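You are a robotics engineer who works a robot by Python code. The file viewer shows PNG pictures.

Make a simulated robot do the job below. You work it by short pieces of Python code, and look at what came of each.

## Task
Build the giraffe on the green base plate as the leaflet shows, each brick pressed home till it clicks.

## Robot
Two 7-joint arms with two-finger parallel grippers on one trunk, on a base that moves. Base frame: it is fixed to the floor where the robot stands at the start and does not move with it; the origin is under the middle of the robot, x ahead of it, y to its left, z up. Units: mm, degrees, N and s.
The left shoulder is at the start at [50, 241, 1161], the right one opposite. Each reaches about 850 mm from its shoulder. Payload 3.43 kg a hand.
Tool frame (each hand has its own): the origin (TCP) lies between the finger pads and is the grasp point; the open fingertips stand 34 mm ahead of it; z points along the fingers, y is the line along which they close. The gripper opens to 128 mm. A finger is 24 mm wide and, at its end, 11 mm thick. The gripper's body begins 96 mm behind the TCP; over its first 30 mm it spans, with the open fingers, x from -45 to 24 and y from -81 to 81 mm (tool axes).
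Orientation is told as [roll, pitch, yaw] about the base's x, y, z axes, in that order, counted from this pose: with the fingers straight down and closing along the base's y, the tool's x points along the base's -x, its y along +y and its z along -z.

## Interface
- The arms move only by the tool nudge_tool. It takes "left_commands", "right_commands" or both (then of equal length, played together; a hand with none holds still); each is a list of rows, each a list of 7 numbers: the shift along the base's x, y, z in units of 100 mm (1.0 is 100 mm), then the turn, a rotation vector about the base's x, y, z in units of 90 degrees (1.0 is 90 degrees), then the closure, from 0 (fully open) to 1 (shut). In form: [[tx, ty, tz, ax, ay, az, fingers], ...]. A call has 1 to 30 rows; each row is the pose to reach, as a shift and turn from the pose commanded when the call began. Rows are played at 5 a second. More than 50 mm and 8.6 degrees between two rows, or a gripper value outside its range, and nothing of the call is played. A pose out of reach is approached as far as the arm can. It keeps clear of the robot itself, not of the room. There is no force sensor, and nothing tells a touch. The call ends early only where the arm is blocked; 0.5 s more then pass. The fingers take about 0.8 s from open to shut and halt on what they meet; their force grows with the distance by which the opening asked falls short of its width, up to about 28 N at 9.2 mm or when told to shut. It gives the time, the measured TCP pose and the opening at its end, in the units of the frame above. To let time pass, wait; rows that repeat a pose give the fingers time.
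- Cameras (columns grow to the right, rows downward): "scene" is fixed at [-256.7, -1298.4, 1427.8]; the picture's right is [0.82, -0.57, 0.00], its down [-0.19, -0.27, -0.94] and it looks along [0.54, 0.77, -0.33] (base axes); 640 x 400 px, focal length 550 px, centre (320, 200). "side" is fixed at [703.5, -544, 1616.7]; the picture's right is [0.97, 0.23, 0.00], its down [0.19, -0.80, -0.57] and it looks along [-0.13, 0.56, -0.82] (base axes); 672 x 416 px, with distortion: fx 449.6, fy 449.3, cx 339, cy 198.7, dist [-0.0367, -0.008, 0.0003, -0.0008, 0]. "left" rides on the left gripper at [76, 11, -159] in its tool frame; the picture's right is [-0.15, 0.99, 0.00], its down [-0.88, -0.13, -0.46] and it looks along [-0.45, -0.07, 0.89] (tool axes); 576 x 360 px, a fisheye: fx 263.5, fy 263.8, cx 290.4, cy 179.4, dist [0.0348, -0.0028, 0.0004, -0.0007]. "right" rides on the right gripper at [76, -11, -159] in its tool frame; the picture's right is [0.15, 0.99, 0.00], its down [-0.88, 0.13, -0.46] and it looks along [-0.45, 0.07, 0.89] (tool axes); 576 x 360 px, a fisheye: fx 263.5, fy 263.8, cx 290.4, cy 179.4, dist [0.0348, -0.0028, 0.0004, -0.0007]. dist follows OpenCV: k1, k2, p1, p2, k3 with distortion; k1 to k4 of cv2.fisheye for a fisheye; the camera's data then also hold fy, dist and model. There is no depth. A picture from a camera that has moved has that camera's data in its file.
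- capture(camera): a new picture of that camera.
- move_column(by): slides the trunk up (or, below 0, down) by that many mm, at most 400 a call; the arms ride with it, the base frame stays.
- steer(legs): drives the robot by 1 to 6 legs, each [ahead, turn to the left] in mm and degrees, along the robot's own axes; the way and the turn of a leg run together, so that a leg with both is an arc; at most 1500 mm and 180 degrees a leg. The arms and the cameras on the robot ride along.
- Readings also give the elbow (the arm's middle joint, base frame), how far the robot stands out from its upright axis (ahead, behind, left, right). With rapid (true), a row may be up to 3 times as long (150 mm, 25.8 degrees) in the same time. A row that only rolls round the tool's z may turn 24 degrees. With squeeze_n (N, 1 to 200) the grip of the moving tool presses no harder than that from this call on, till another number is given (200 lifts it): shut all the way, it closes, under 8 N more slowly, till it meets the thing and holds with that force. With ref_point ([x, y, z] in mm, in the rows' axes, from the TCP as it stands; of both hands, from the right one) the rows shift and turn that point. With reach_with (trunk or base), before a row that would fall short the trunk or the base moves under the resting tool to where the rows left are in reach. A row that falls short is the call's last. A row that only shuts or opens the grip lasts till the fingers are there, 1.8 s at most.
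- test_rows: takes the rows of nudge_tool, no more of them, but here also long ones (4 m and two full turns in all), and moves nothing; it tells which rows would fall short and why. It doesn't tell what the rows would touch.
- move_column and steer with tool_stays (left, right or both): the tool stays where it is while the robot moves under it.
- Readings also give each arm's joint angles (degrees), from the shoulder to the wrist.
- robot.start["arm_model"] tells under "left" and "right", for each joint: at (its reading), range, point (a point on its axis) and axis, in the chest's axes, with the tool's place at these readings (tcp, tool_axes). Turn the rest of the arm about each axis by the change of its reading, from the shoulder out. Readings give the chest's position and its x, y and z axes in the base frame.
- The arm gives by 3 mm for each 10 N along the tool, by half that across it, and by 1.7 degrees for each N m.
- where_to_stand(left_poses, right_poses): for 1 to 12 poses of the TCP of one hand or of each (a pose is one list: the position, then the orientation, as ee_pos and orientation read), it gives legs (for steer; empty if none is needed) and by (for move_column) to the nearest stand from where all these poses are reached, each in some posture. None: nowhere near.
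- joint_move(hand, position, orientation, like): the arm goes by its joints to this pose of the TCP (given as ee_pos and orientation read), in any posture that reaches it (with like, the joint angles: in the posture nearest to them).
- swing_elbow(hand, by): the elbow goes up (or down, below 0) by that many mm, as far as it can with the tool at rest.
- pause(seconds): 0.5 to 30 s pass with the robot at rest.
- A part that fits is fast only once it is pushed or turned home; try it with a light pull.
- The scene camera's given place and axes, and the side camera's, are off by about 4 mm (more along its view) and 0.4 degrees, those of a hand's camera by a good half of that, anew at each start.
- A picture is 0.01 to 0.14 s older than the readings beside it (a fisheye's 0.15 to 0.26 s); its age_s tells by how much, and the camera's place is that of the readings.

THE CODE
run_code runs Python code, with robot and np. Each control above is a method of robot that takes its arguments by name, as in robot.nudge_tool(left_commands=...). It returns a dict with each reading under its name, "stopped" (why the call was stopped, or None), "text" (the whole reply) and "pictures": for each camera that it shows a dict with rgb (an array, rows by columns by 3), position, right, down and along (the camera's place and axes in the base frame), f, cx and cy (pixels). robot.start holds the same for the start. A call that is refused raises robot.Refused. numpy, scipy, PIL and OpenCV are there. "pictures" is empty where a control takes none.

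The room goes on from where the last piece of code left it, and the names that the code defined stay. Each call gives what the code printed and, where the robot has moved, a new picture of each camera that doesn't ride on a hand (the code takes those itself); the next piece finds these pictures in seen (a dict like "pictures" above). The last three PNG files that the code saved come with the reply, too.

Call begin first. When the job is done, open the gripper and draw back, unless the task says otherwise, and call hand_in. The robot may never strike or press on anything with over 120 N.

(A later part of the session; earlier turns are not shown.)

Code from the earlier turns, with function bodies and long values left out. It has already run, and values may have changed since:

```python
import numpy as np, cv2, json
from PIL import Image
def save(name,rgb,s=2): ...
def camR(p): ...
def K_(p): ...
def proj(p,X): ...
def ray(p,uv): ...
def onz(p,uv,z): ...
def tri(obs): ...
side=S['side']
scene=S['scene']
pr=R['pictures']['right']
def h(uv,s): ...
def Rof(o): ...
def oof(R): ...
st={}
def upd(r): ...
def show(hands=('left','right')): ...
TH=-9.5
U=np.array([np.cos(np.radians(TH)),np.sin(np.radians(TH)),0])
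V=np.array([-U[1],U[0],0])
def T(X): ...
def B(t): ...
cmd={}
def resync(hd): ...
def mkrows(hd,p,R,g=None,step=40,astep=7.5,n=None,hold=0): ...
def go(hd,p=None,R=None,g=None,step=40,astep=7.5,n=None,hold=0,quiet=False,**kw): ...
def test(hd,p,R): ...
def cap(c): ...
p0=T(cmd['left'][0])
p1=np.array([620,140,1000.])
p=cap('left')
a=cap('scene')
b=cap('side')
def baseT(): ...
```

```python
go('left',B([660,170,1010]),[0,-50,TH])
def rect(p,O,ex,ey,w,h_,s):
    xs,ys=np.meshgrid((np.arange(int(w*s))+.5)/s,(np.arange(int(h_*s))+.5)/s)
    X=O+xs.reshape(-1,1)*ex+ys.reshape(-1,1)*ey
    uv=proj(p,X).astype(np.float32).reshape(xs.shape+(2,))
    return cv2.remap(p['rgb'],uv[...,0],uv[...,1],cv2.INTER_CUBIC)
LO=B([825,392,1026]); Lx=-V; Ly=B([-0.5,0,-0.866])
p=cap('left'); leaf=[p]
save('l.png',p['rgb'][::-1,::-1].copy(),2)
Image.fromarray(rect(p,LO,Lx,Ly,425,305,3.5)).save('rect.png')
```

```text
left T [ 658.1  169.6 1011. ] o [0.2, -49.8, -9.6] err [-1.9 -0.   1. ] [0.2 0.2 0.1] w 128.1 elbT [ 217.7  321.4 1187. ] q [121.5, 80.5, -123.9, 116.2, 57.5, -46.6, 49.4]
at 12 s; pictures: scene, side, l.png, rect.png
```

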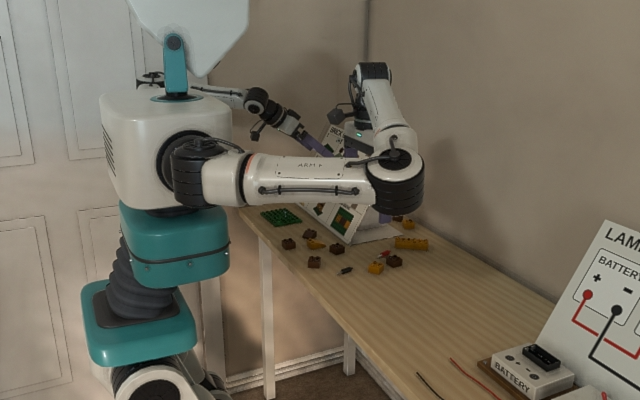

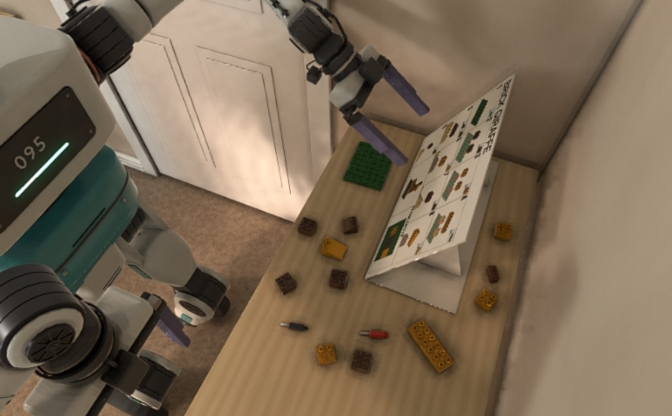

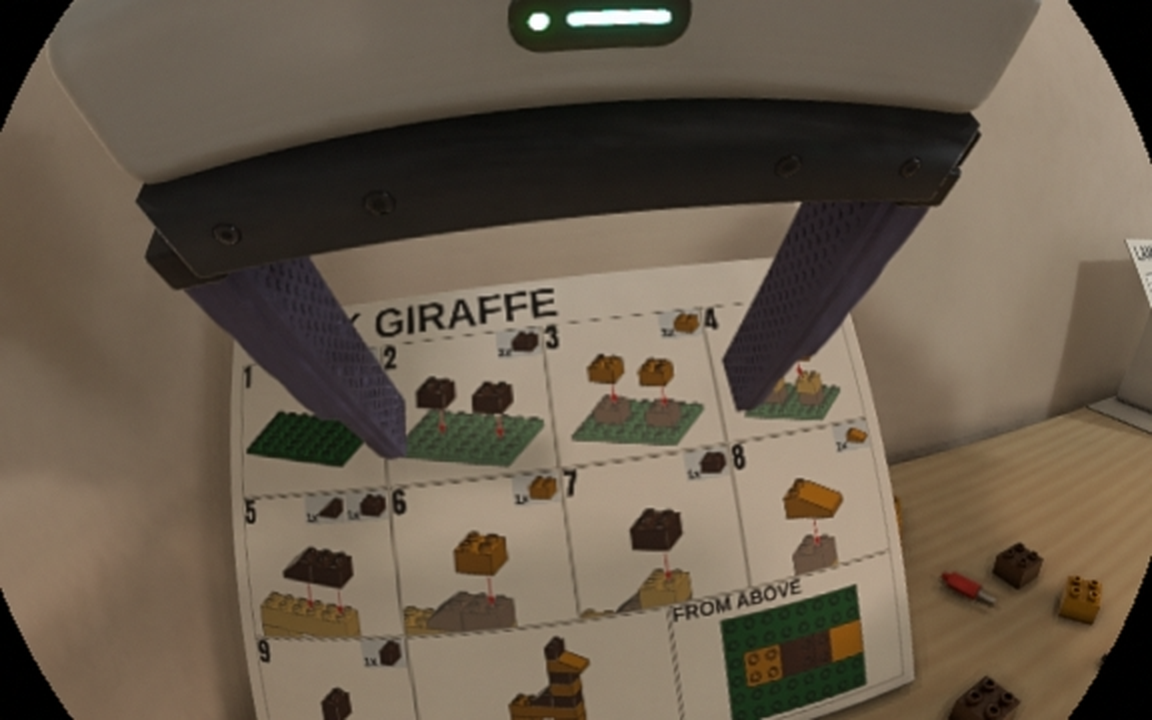

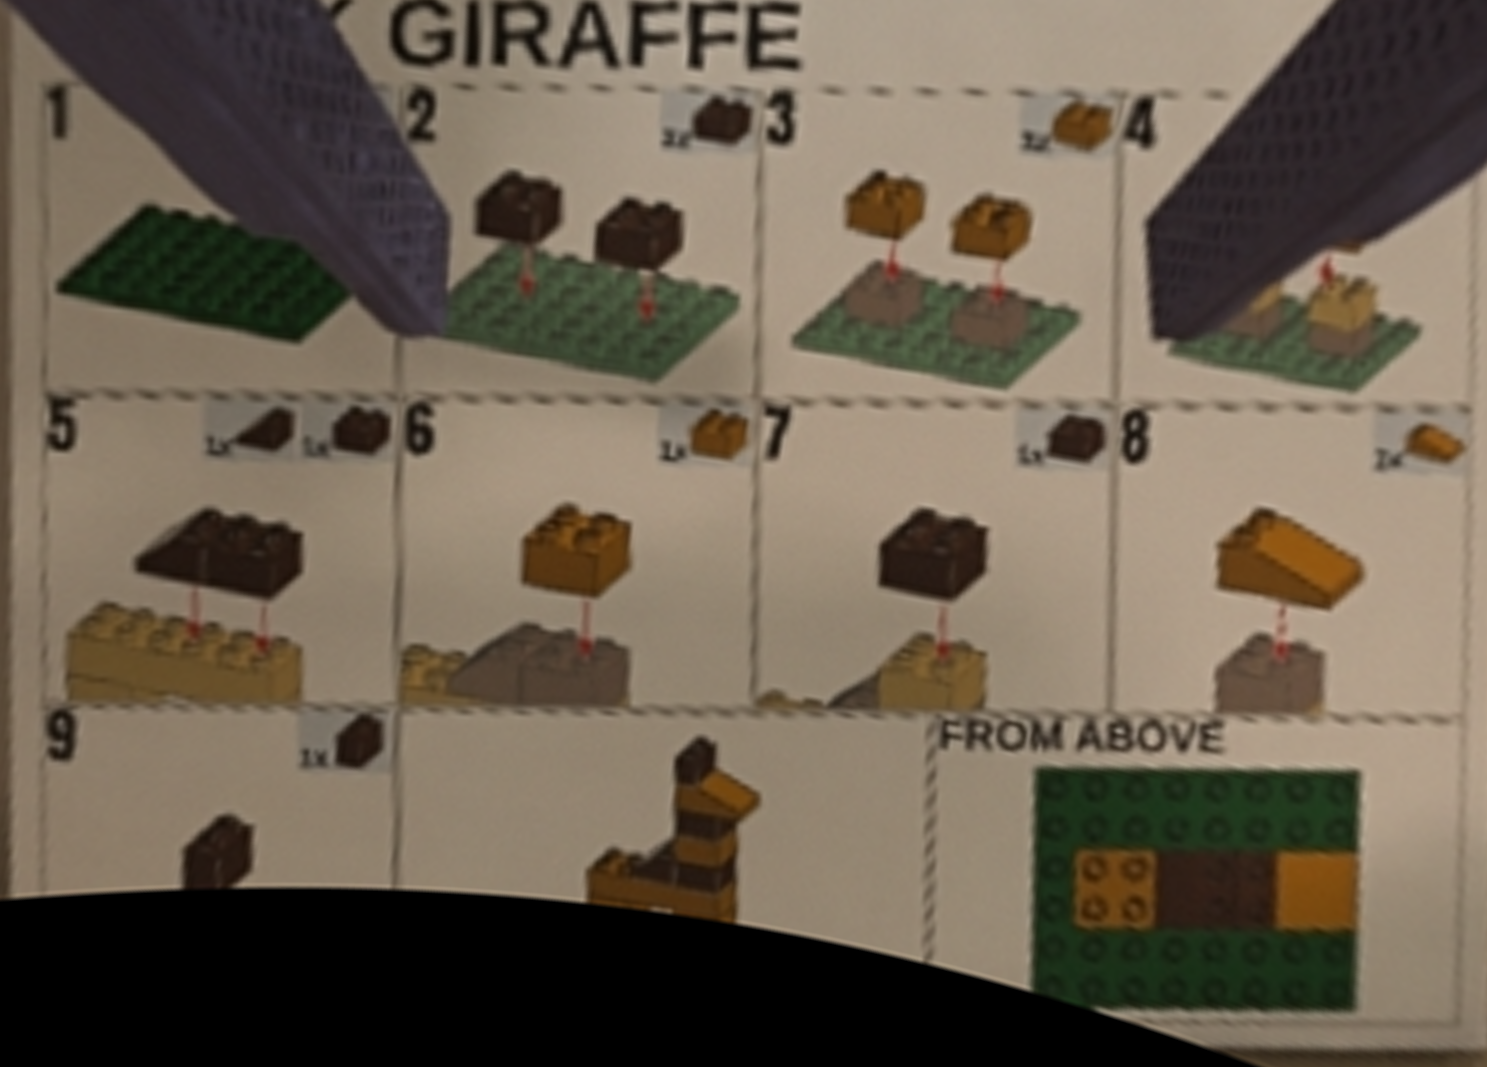

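```python
go('left',B([650,100,1000]),[0,-42,TH])
p=cap('left'); leaf.append(p)
Image.fromarray(rect(p,LO,Lx,Ly,425,305,3.5)).save('rect.png')
go('left',B([640,240,920]),[0,-36,TH])
p=cap('left'); leaf.append(p)
im=rect(p,LO+Ly*100,Lx,Ly,425,205,3.6); im=(255*(im/255.)**0.7).astype(np.uint8)
Image.fromarray(im).save('rect2.png')
```

```text
left T [648.3  98.3 999.9] o [0.3, -41.9, -9.3] err [-2.  -1.3 -0.1] [0.2 0.1 0.4] w 128.1 elbT [ 272.8  297.4 1212.6] q [119.0, 69.0, -120.8, 119.0, 61.3, -56.4, 59.9]
left T [639.1 239.5 918.5] o [-0.1, -36.2, -9.3] err [-0.9 -0.4 -1.5] [-0.1 -0.2  0.1] w 128.1 elbT [ 219.6  318.3 1174.9] q [110.9, 81.2, -122.8, 102.4, 73.7, -44.2, 28.6]
at 15 s; pictures: scene, side, rect.png, rect2.png
```

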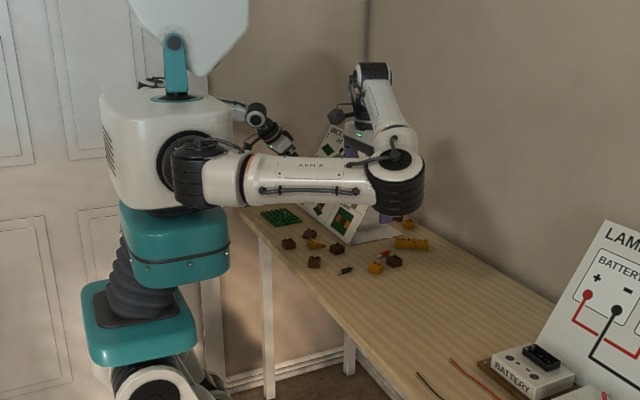

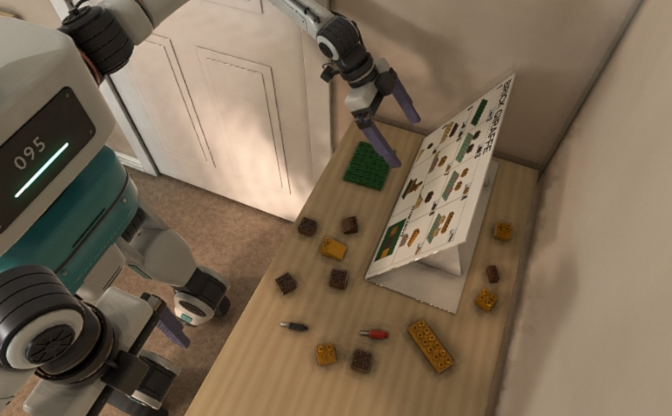

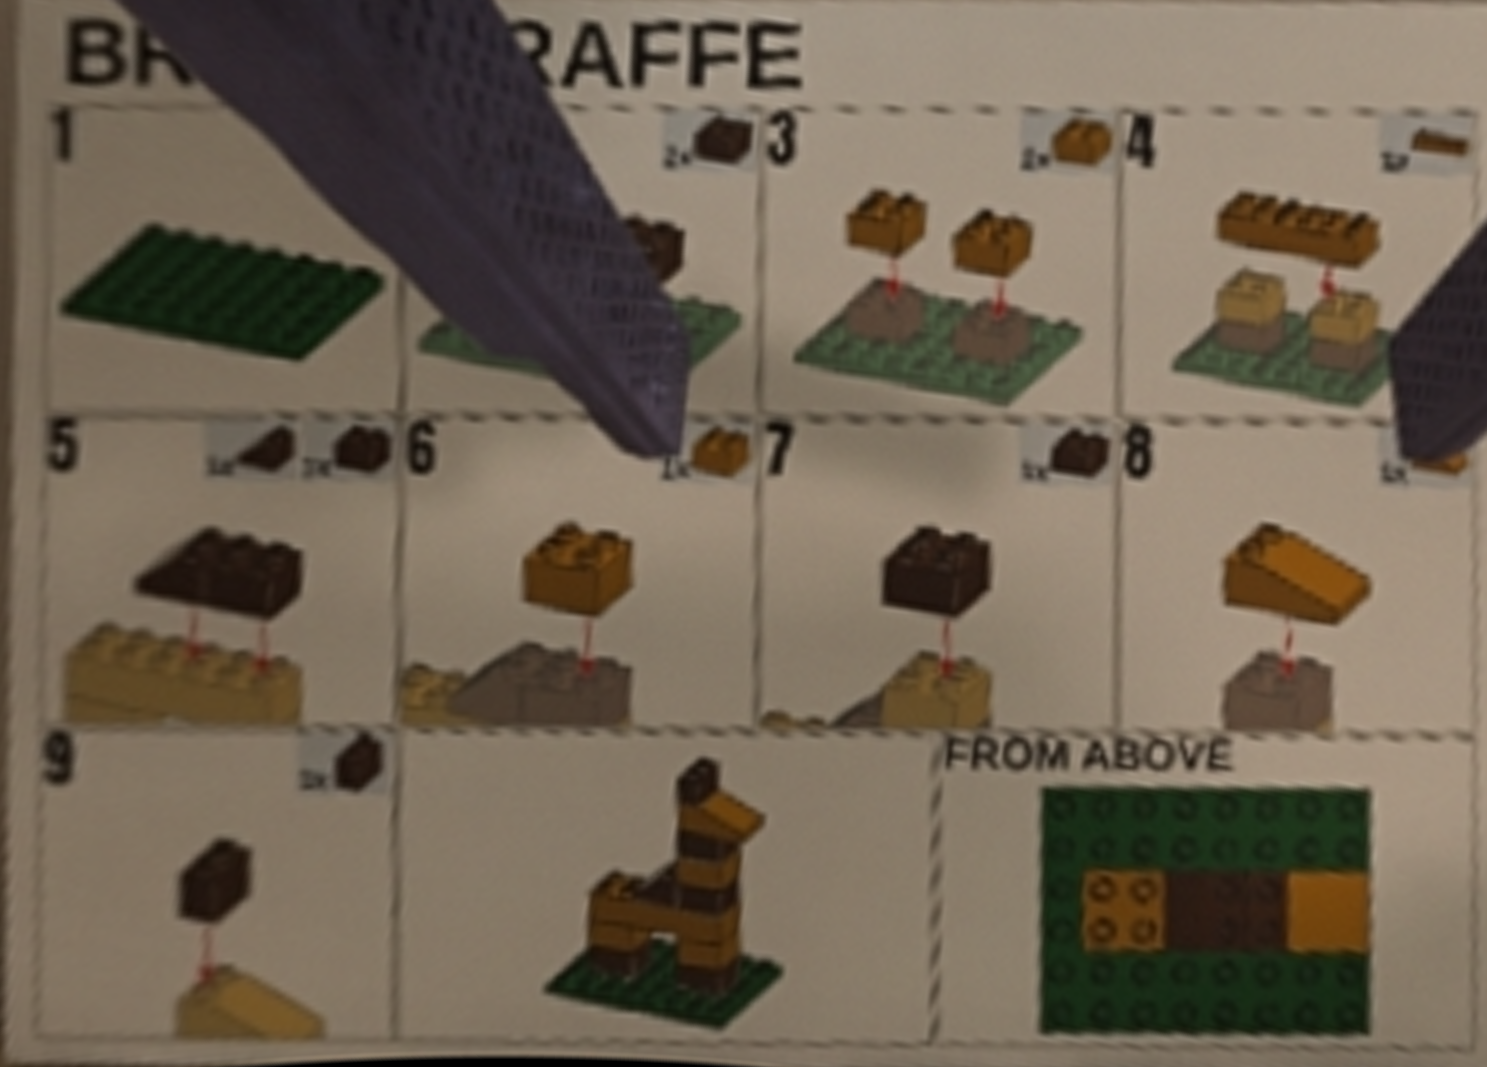

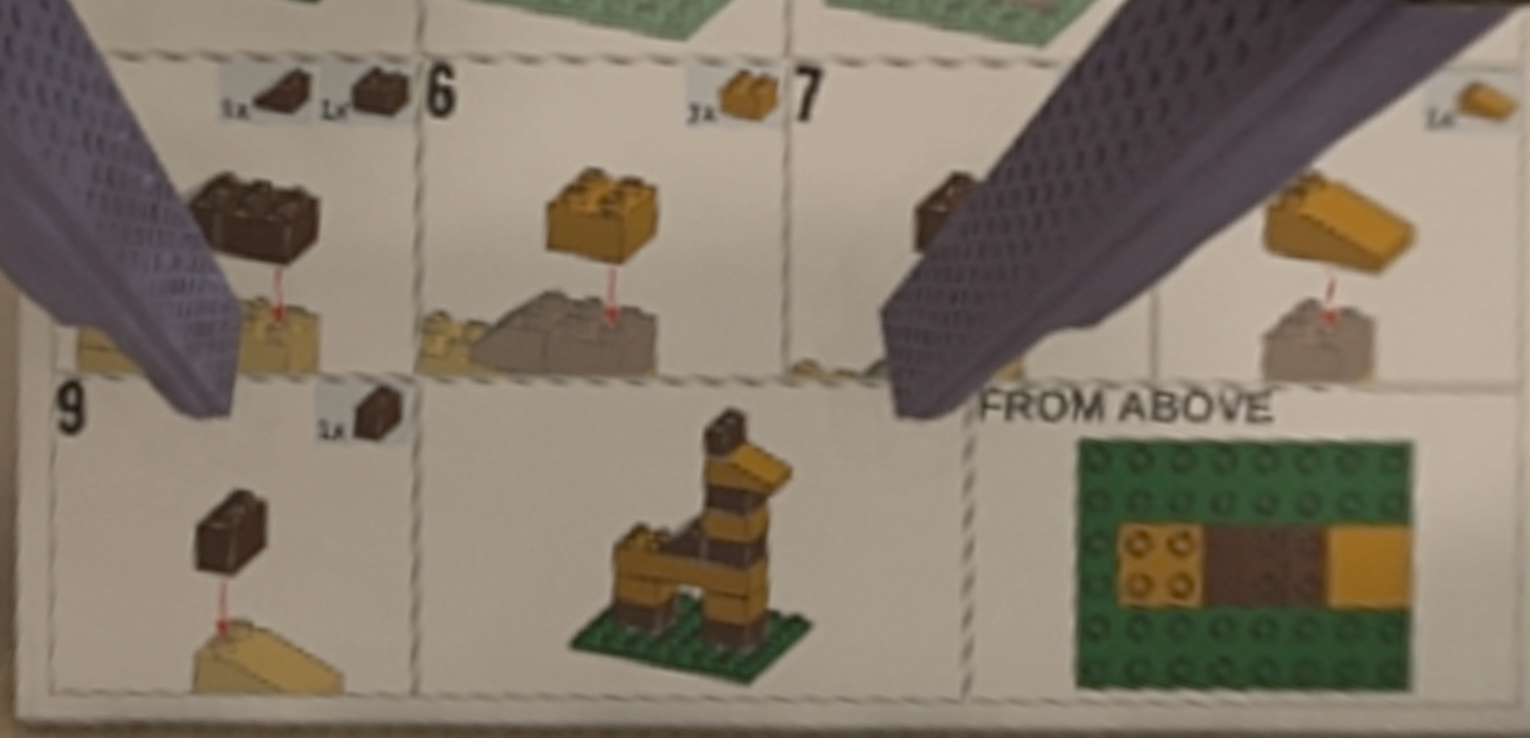

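```python
go('left',B([560,150,1000]),[0,0,TH])
def ony(p,uv,y):
    d=ray(p,uv); o=np.array(p['position'],float); return o+d*((y-o[1])/d[:,1])[:,None]
for y in (-130,-80,0): print(y,ony(scene,[(159,230),(157,190),(133,295),(155,120),(178,390),(85,250),(60,320)],y).round(0).tolist())
for nm,t in [('y3',(916,184)),('b12',(917,73)),('y2',(916,13))]:
  for hd in ('left','right'):
    pose=[float(x) for x in B([t[0],t[1],800])]+[0,0,TH]
    try: print(nm,hd,robot.where_to_stand(**{hd+'_poses':[pose]})['text'])
    except Exception as e: print(e)
```

```text
left T [ 559.   148.7 1001.2] o [0.3, -0.1, -9.4] err [-1.2 -1.1  1.2] [ 0.3 -0.1  0.1] w 128.1 elbT [ 288.3  286.2 1232.3] q [121.5, 63.5, -117.0, 98.2, 103.3, -89.7, 30.9]
-130 [[110.0, -130.0, 941.0], [115.0, -130.0, 1037.0], [34.0, -130.0, 796.0], [126.0, -130.0, 1194.0], [115.0, -130.0, 494.0], [-53.0, -130.0, 933.0], [-125.0, -130.0, 786.0]]
-80 [[125.0, -80.0, 920.0], [131.0, -80.0, 1020.0], [46.0, -80.0, 769.0], [143.0, -80.0, 1184.0], [131.0, -80.0, 454.0], [-45.0, -80.0, 912.0], [-119.0, -80.0, 759.0]]
0 [[150.0, 0.0, 887.0], [156.0, 0.0, 993.0], [66.0, 0.0, 726.0], [169.0, 0.0, 1168.0], [156.0, 0.0, 390.0], [-31.0, 0.0, 878.0], [-110.0, 0.0, 715.0]]
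y3 left legs: [[0.0, 45.0], [212.1, 0.0], [0.0, -75.0]]
by: -100.0
y3 right legs: [[0.0, 63.4], [335.4, 0.0], [0.0, -3.4]]
by: 0.0
b12 left legs: [[0.0, 26.6], [167.7, 0.0], [0.0, -56.6]]
by: -100.0
b12 right legs: [[0.0, 56.3], [270.4, 0.0], [0.0, 3.7]]
by: 0.0
y2 left legs: [[0.0, 26.6], [167.7, 0.0], [0.0, -56.6]]
by: -100.0
y2 right legs: [[0.0, 56.3], [270.4, 0.0], [0.0, 3.7]]
by: 0.0
at 16 s; pictures: scene, side
```

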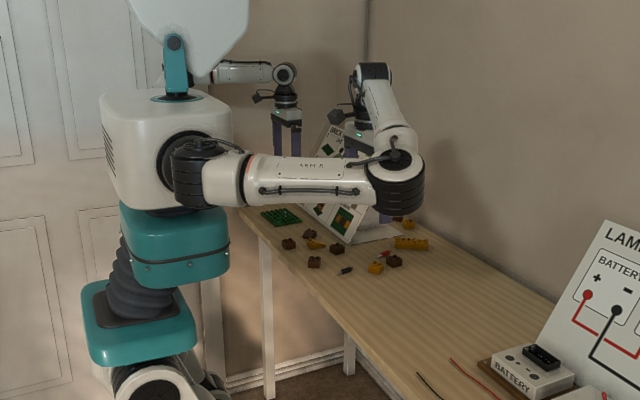

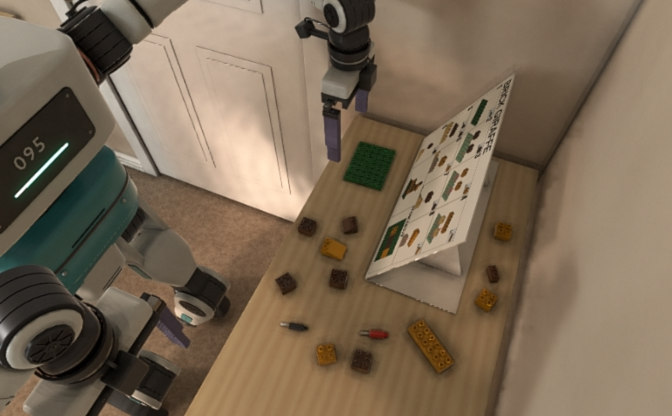

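```python
go('left',B([480,30,1080]),[0,0,TH])
print('lampboard',T(onz(scene,[(478,366),(540,340),(450,359),(417,373)],765)))
print('poster bl',tri([(scene,(537,341)),(pr,h((103,362),2))]))
for z in (1000,1030,1060): print(z,T(onz(scene,[(606,220)],z)))
print('wall corner',T(tri([(scene,(372,0)),(side,(643,0))])[0]))
d=ray(scene,[(371,10),(362,125)]); print(d, T(d))
d=ray(side,[(643,0),(541,172)]); print(d, T(d))
def hor(p,uv): d=T(ray(p,uv))[0]; o=T(p['position']); return o[:2],d[:2]
for s1,s2 in [((371,10),(640,3)),((363,120),(545,166))]:
    o1,d1=hor(scene,s1); o2,d2=hor(side,s2); t=np.linalg.solve(np.c_[d1,-d2],o2-o1); print(o1+t[0]*d1)
```

```text
left T [ 480.    28.9 1080.9] o [0.3, -0.1, -9.4] err [-0.2 -1.1  0.9] [ 0.3 -0.1  0.1] w 128.1 elbT [ 299.7  264.  1278.1] q [131.1, 57.0, -108.5, 115.8, 116.5, -95.8, 56.1]
lampboard [[ 627.  -642.2  765. ]
 [ 804.1 -628.9  765. ]
 [ 592.  -600.6  765. ]
 [ 507.2 -609.   765. ]]
poster bl (array([ 653.1, -762.6,  774. ]), [array([-2.9,  3.3]), array([-1.5,  3.1])])
1000 [[ 971.5 -608.3 1000. ]]
1030 [[ 900.6 -658.4 1030. ]]
1060 [[ 829.8 -708.6 1060. ]]
wall corner [ 856.4   92.3 1410.7]
[[ 0.6  0.8 -0. ]
 [ 0.6  0.8 -0.2]] [[ 0.5  0.9 -0. ]
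 [ 0.5  0.8 -0.2]]
[[ 0.4  0.8 -0.4]
 [ 0.3  0.6 -0.7]] [[ 0.2  0.9 -0.4]
 [ 0.2  0.7 -0.7]]
[978.9 403.9]
[988.9 456. ]
at 18 s; pictures: scene, side
```

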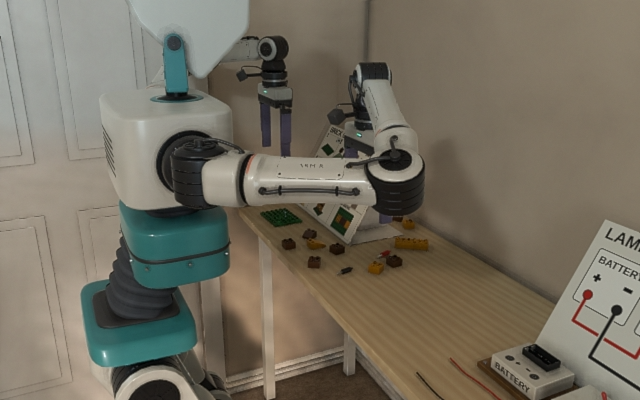

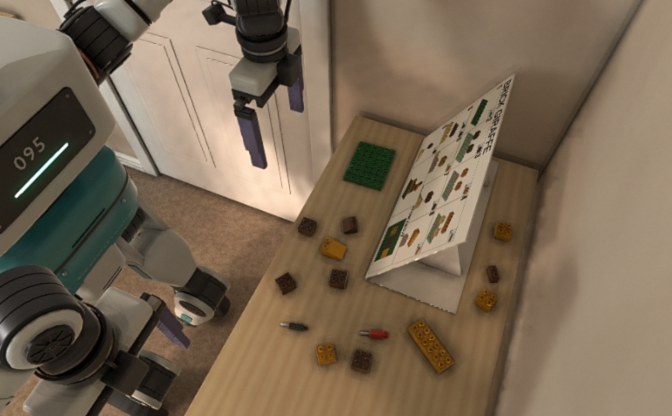

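```python
r=upd(robot.move_column(by=60)); r=upd(robot.steer(legs=[[200,0]])); show(); resync('left'); resync('right'); print(baseT())
p=cap('right'); save('r.png',p['rgb'][::-1,::-1].copy(),2)
p=cap('left'); save('l.png',p['rgb'][::-1,::-1].copy(),2)
```

```text
left [678.2, -82.1, 1139.6] [0.0, 0.1, -9.5] w 128.1 elb [535.4, 178.6, 1337.6] q [132.0, 56.9, -109.4, 115.5, 117.0, -95.5, 55.5]
right [639.5, -510.8, 1112.8] [-0.1, 0.0, -9.0] w 128.1 elb [493.6, -746.4, 1230.3] q [91.0, 41.1, -66.4, 110.2, -80.4, 112.4, -108.8]
base [268.8, -273.7, -9.1] out [449.0, 280.0, 558.0, 499.0] chest [270.4, -273.2, 1218.6] stopped None t 21.0
(array([ 310.3, -225.6]), 0.40000000000000036)
at 21 s; pictures: scene, side, r.png, l.png
```

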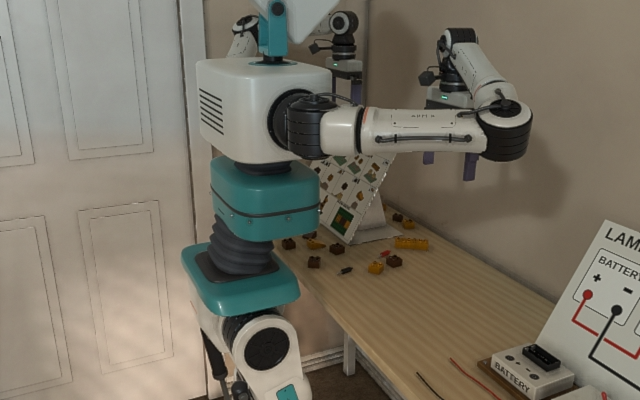

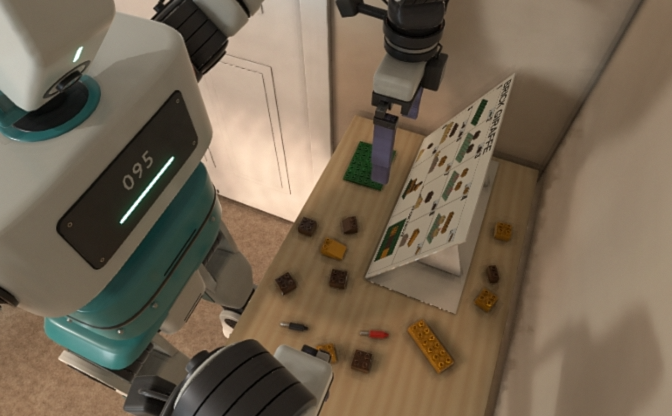

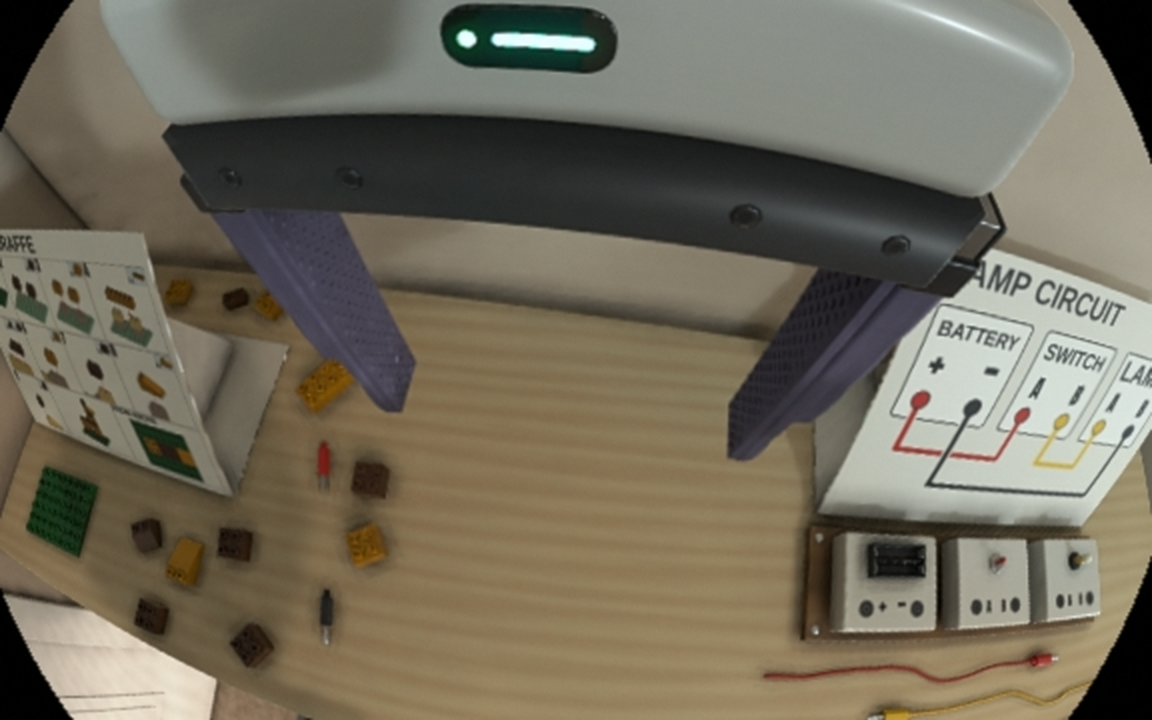

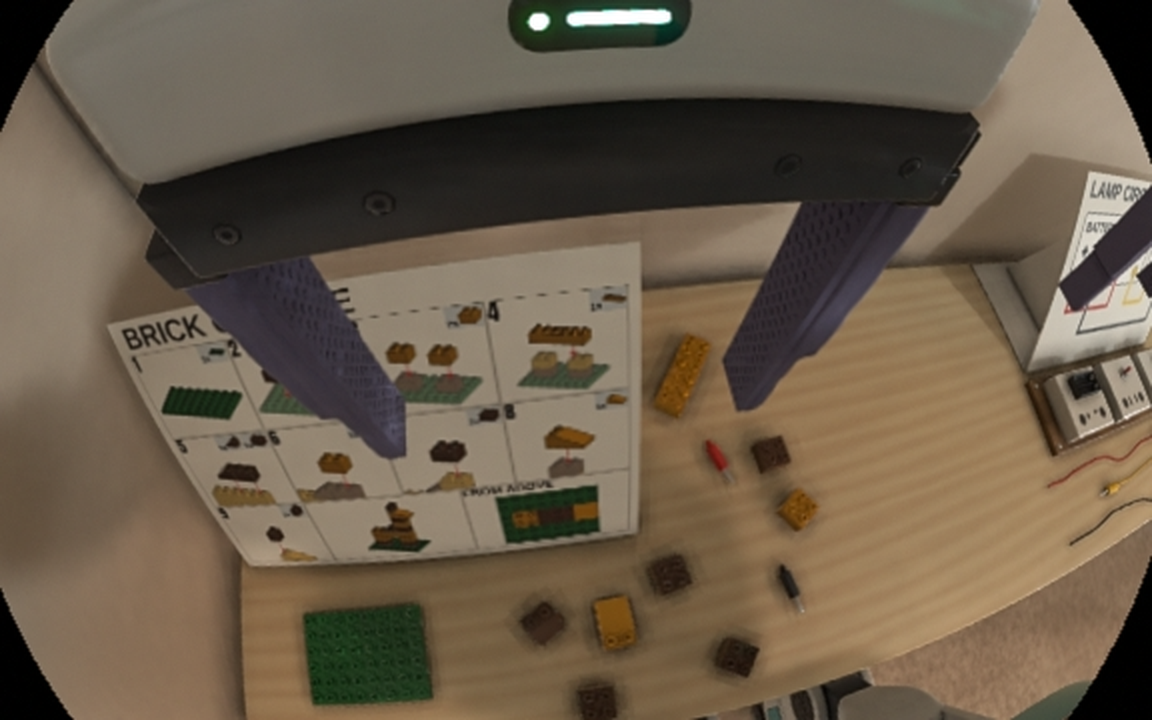

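```python
def toolpose(hd): return np.array(st[hd+'_ee_pos'],float),Rof(st[hd+'_orientation'])
def crop(p,c,r_,s,g=1.0):
    x0,y0=int(round(c[0]-r_[0])),int(round(c[1]-r_[1]))
    M=np.array([[s,0,-(x0)*s+(s-1)/2],[0,s,-(y0)*s+(s-1)/2]],float)
    im=cv2.warpAffine(p['rgb'],M,(int(2*r_[0]*s),int(2*r_[1]*s)),flags=cv2.INTER_CUBIC)
    if g!=1: im=(255*(im/255.)**g).astype(np.uint8)
    return np.ascontiguousarray(im),(lambda uv:(np.array(uv)-[x0,y0])*s+(s-1)/2),(lambda xy:(np.array(xy,float)-(s-1)/2)/s+[x0,y0])
go('left',B([700,30,1090]),[0,0,TH])
go('right',B([700,-330,1160]),[0,0,TH])
tp,tR=toolpose('left')
p=cap('right')
O=tp+tR@np.array([160,0,-320]); im=rect(p,O,-tR[:,0],tR[:,2],320,380,3)
for x in range(-140,160,20): cv2.line(im,((160-x)*3,0),((160-x)*3,1140),(255,0,0) if x==0 else (255,255,255),1); cv2.putText(im,str(x),((160-x)*3,15),0,0.45,(0,255,255),1)
Image.fromarray(im).save('a.png')
p=cap('side'); im=rect(p,O,-tR[:,0],tR[:,2],320,380,3)
for x in range(-140,160,20): cv2.line(im,((160-x)*3,0),((160-x)*3,1140),(255,0,0) if x==0 else (255,255,255),1); cv2.putText(im,str(x),((160-x)*3,15),0,0.45,(0,255,255),1)
Image.fromarray(im).save('b.png')
```

```text
left T [ 700.3   30.5 1090.3] o [0.0, 0.2, -9.5] err [0.3 0.4 0.3] [0.  0.2 0. ] w 128.1 elbT [ 512.5  266.9 1319.7] q [125.4, 56.4, -111.7, 115.8, 110.7, -89.6, 55.1]
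right T [ 702.3 -329.9 1159.5] o [0.1, -0.1, -9.6] err [ 2.3 -0.3 -0.5] [ 0.1 -0.1 -0.1] w 128.1 elbT [ 617.8 -608.8 1315.8] q [110.1, 31.5, -81.0, 104.8, -68.0, 103.7, -102.0]
at 23 s; pictures: scene, side, a.png, b.png
```

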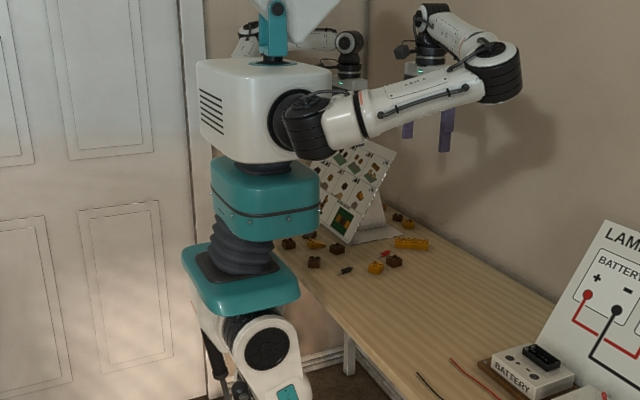

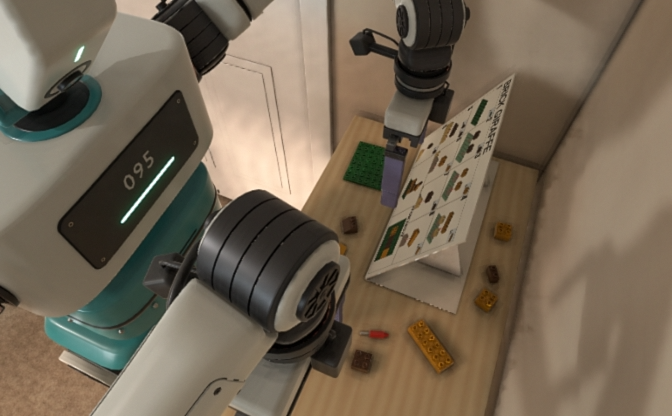

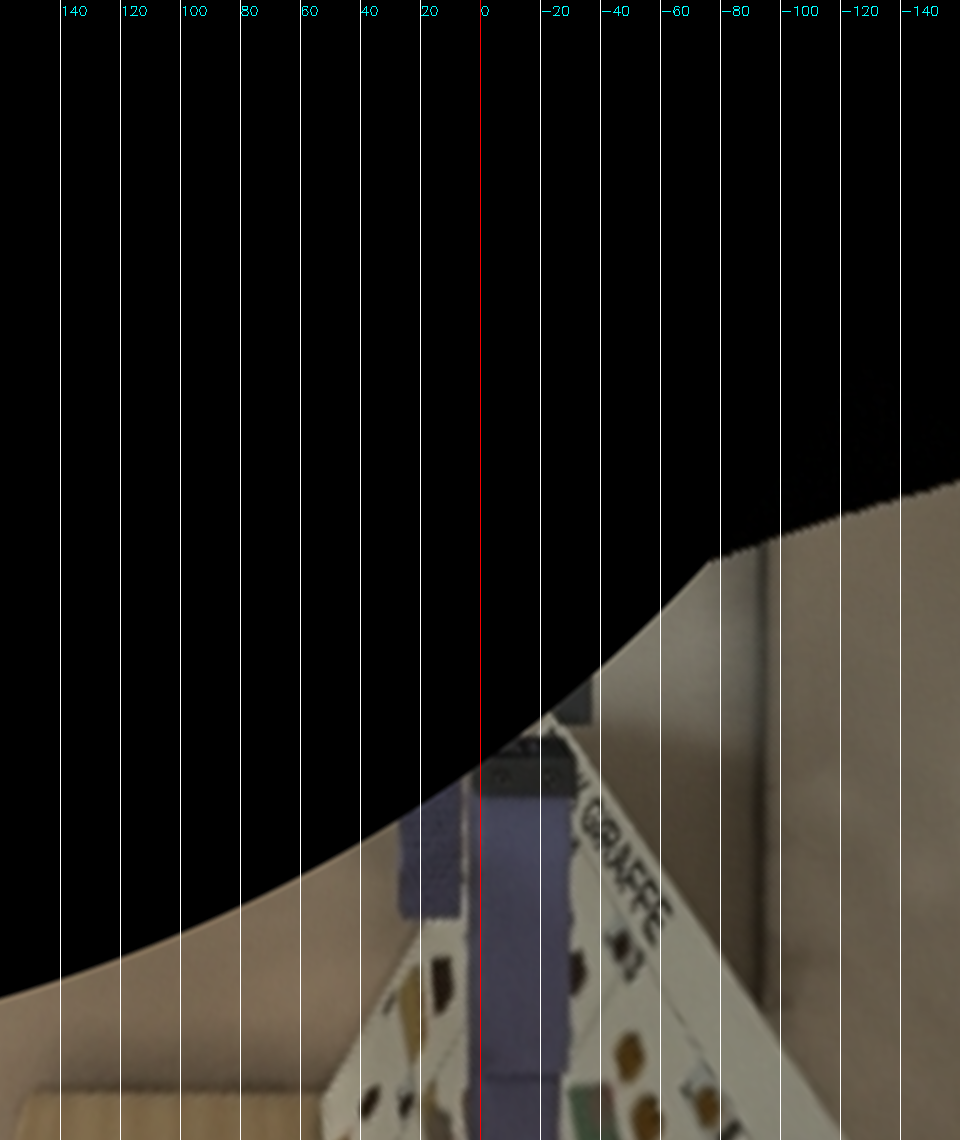

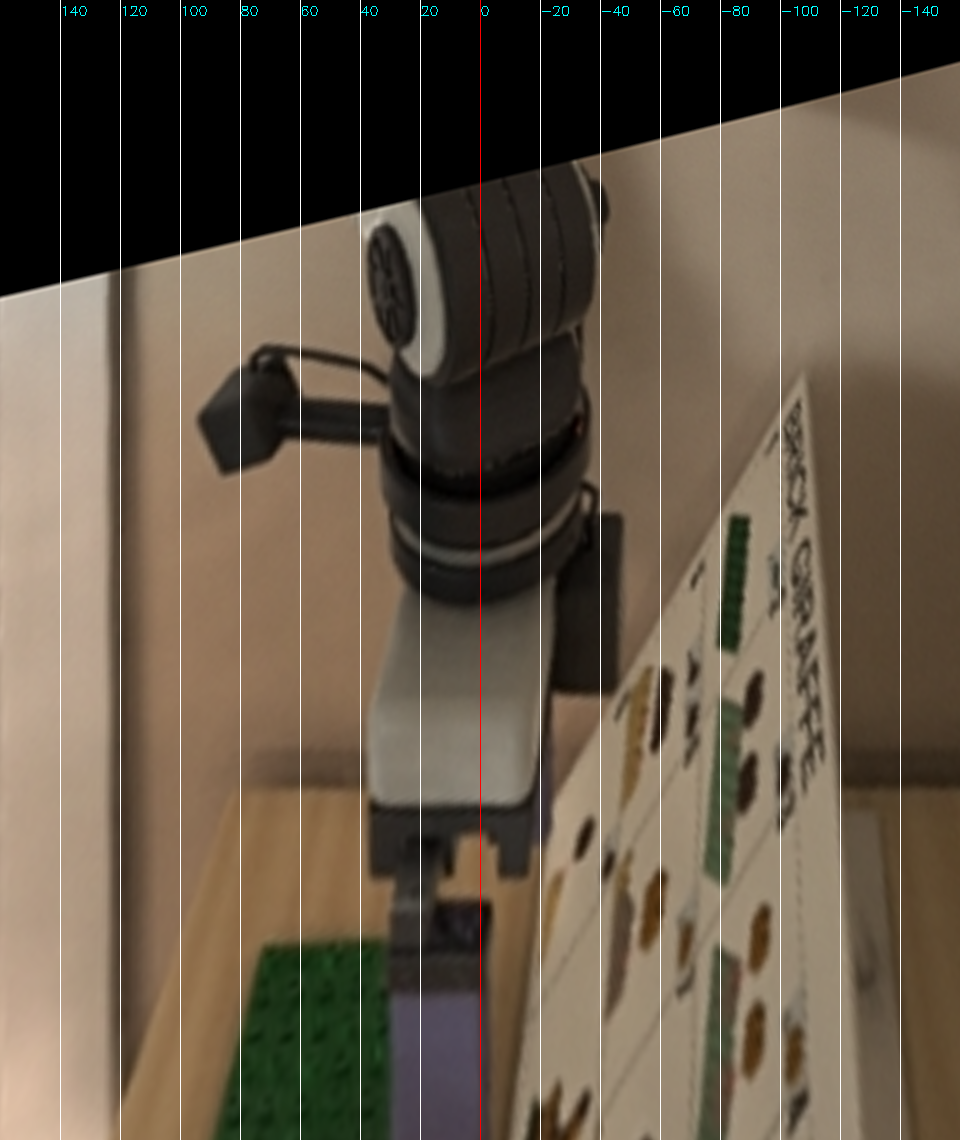

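```python
go('right',B([680,-420,1130]),[0,0,TH])
go('left',B([700,60,1110]),[0,0,TH])
go('left',B([880,70,1110]),[0,0,TH])
def top(p,u0,u1,v0,v1,z,s,grid=20,g=0.8):
    # picture: up = +u, left = +v
    im=rect(p,B([u1,v1,z]),-V,-U,v1-v0,u1-u0,s); im=np.ascontiguousarray((255*(im/255.)**g).astype(np.uint8))
    if grid:
        for u in range(int(np.ceil(u0/grid))*grid,int(u1),grid):
            y=int((u1-u)*s); cv2.line(im,(0,y),(12,y),(0,255,255),1); cv2.putText(im,str(u),(14,y+4),0,0.4,(0,255,255),1)
            for v in range(int(np.ceil(v0/grid))*grid,int(v1),grid): cv2.circle(im,(int((v1-v)*s),y),1,(0,255,255),-1)
        for v in range(int(np.ceil(v0/grid))*grid,int(v1),grid):
            x=int((v1-v)*s); cv2.line(im,(x,0),(x,12),(0,255,255),1); cv2.putText(im,str(v),(x-12,24),0,0.4,(0,255,255),1)
    return im
def sv(n,im): Image.fromarray(im).save(n)
pb=cap('left'); save('l.png',pb['rgb'][::-1,::-1].copy(),2)
sv('a.png',top(pb,780,1000,-160,260,779,3.5))
sv('b.png',top(cap('side'),780,1000,-160,260,779,3.5))
```

```text
right T [ 680.7 -418.5 1129.2] o [0.4, -0.2, -9.5] err [ 0.9  1.4 -0.8] [ 0.4 -0.3  0. ] w 128.1 elbT [ 567.5 -692.3 1295.7] q [110.0, 50.3, -84.5, 117.3, -68.8, 101.7, -109.5]
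left T [ 697.8   62.5 1111.7] o [-0.3, -0.1, -9.6] err [-1.8  2.9  1.7] [-0.3 -0.  -0.1] w 128.1 elbT [ 489.8  280.4 1319.3] q [128.4, 60.9, -111.5, 114.3, 111.5, -94.1, 50.1]
left T [ 879.6   71.7 1112.5] o [-0.1, 0.5, -9.7] err [-0.1  1.7  2.5] [-0.   0.5 -0.2] w 128.1 elbT [ 602.   178.4 1322.3] q [114.7, 34.8, -111.3, 63.2, 111.0, -93.7, 24.7]
at 26 s; pictures: scene, side, l.png, a.png, b.png
```

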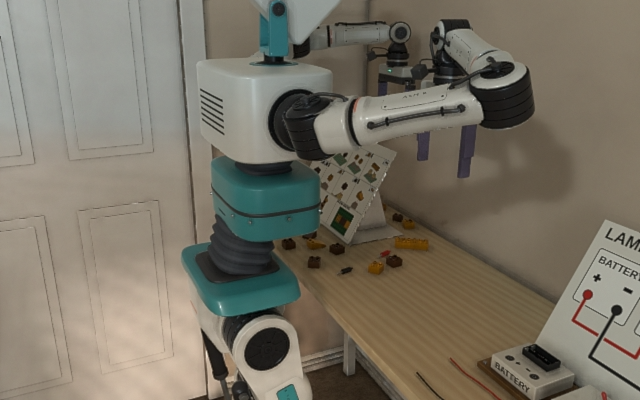

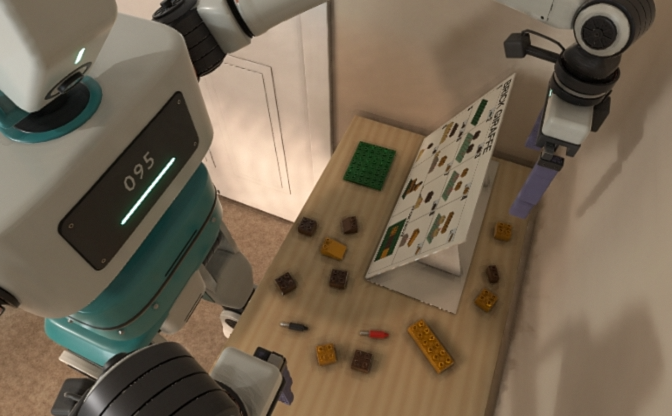

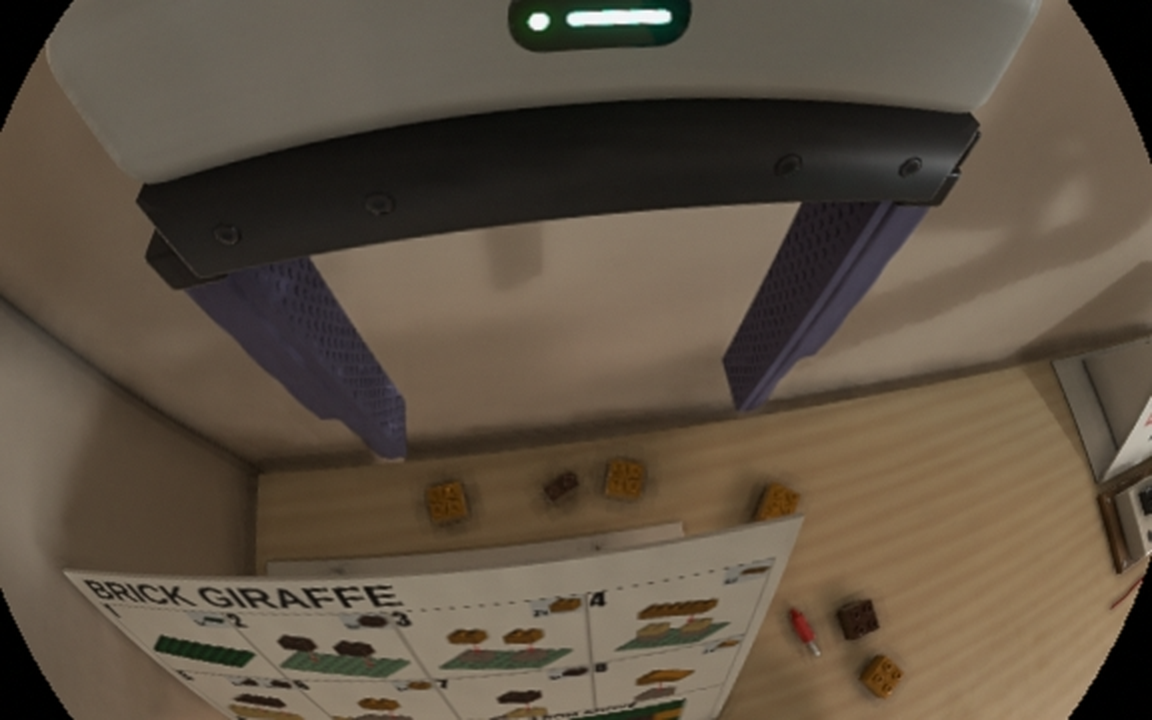

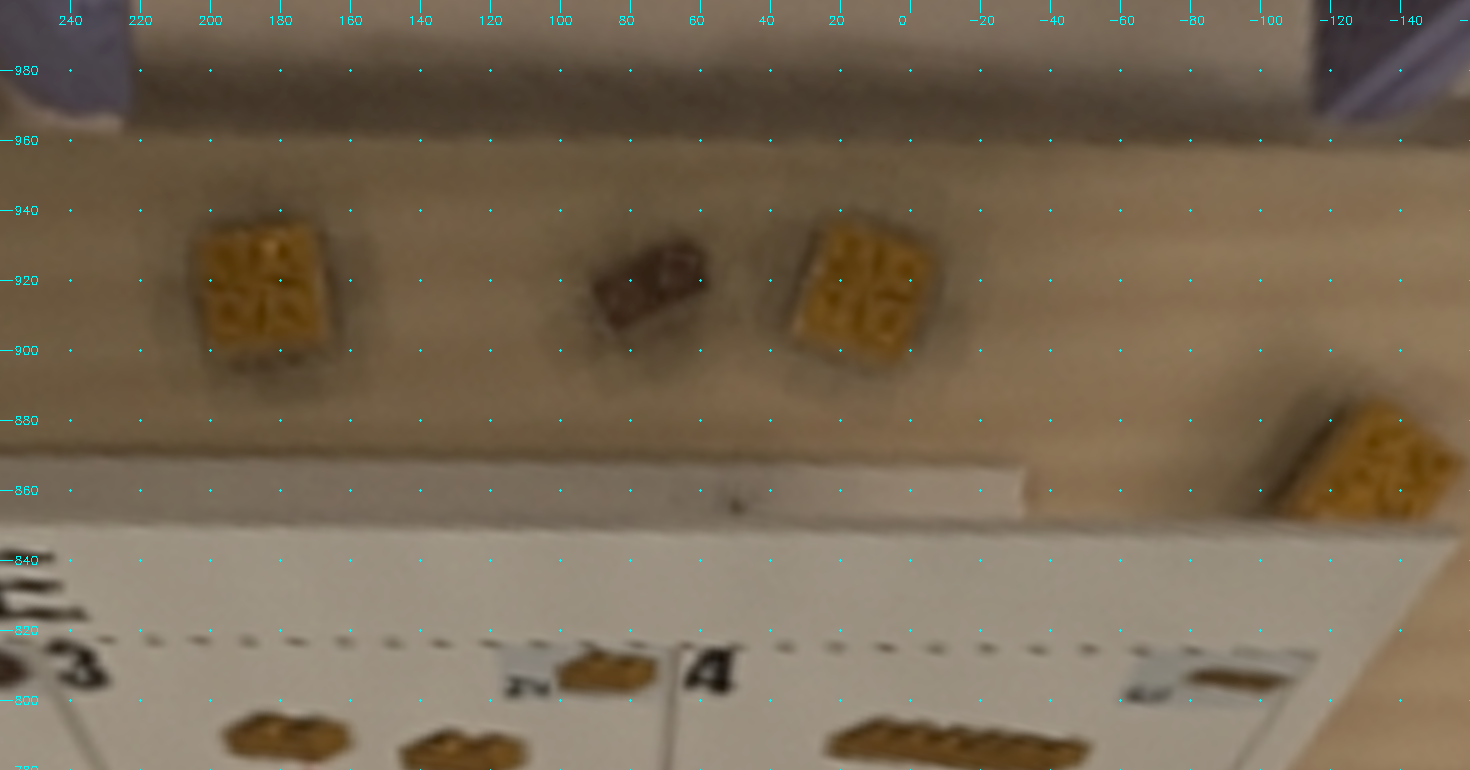

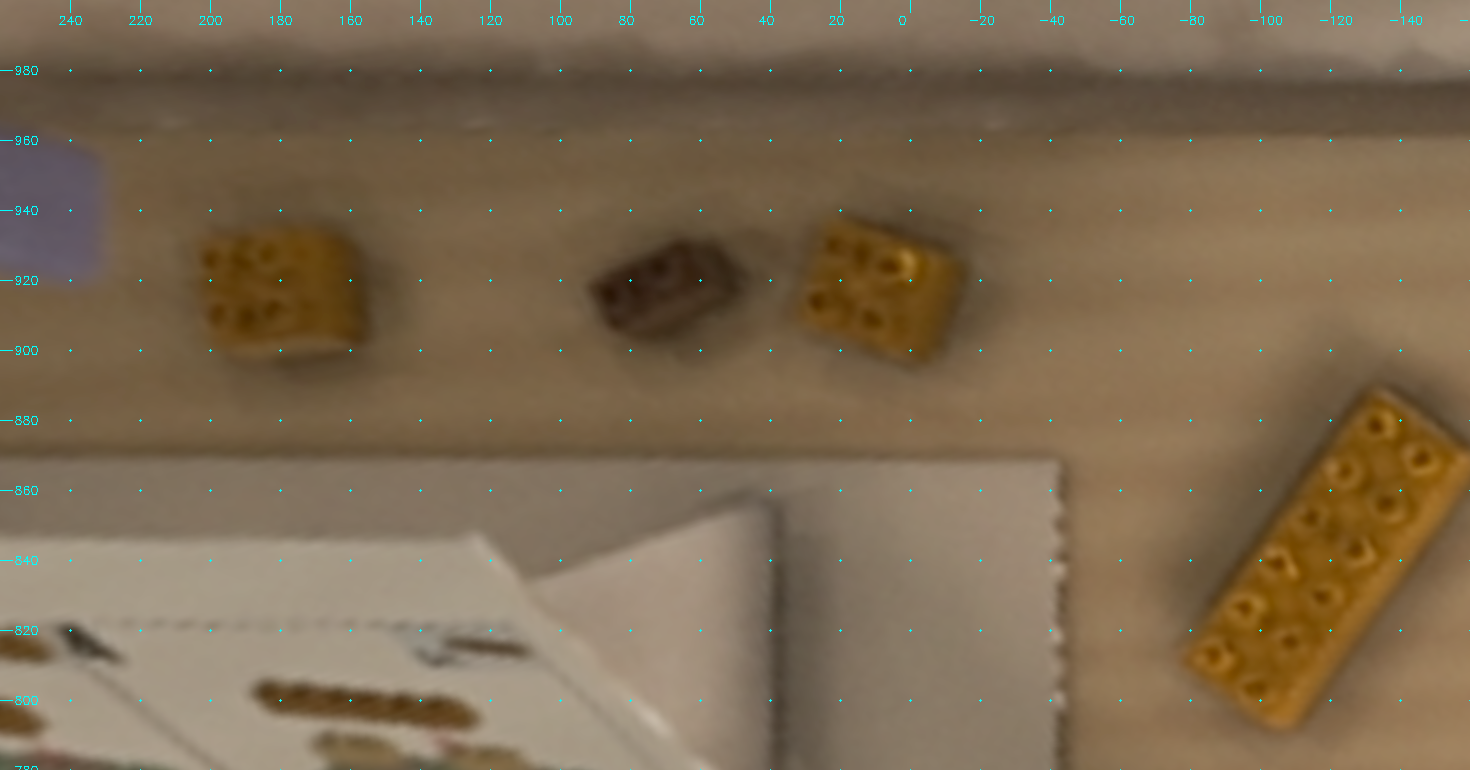

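```python
go('left',B([700,100,1130]),[0,0,TH])
go('left',B([740,230,1160]),[0,-40,TH+15])
pc=cap('left'); save('l.png',pc['rgb'],2.5); save('a.png',pb['rgb'],2.5)
```

```text
left T [ 700.6   97.6 1131.5] o [0.0, -0.4, -9.5] err [ 0.2 -2.5  1.5] [-0.1 -0.4  0. ] w 128.1 elbT [ 474.9  291.  1307.8] q [130.1, 65.0, -110.2, 111.0, 110.9, -99.4, 44.2]
left T [ 739.3  231.  1159.6] o [-0.2, -40.3, 5.4] err [-0.5  1.1 -0.4] [-0.1 -0.3 -0.2] w 128.1 elbT [ 358.9  324.9 1209.8] q [132.8, 94.7, -104.7, 125.6, 75.3, -85.8, 43.5]
at 29 s; pictures: scene, side, l.png, a.png
```

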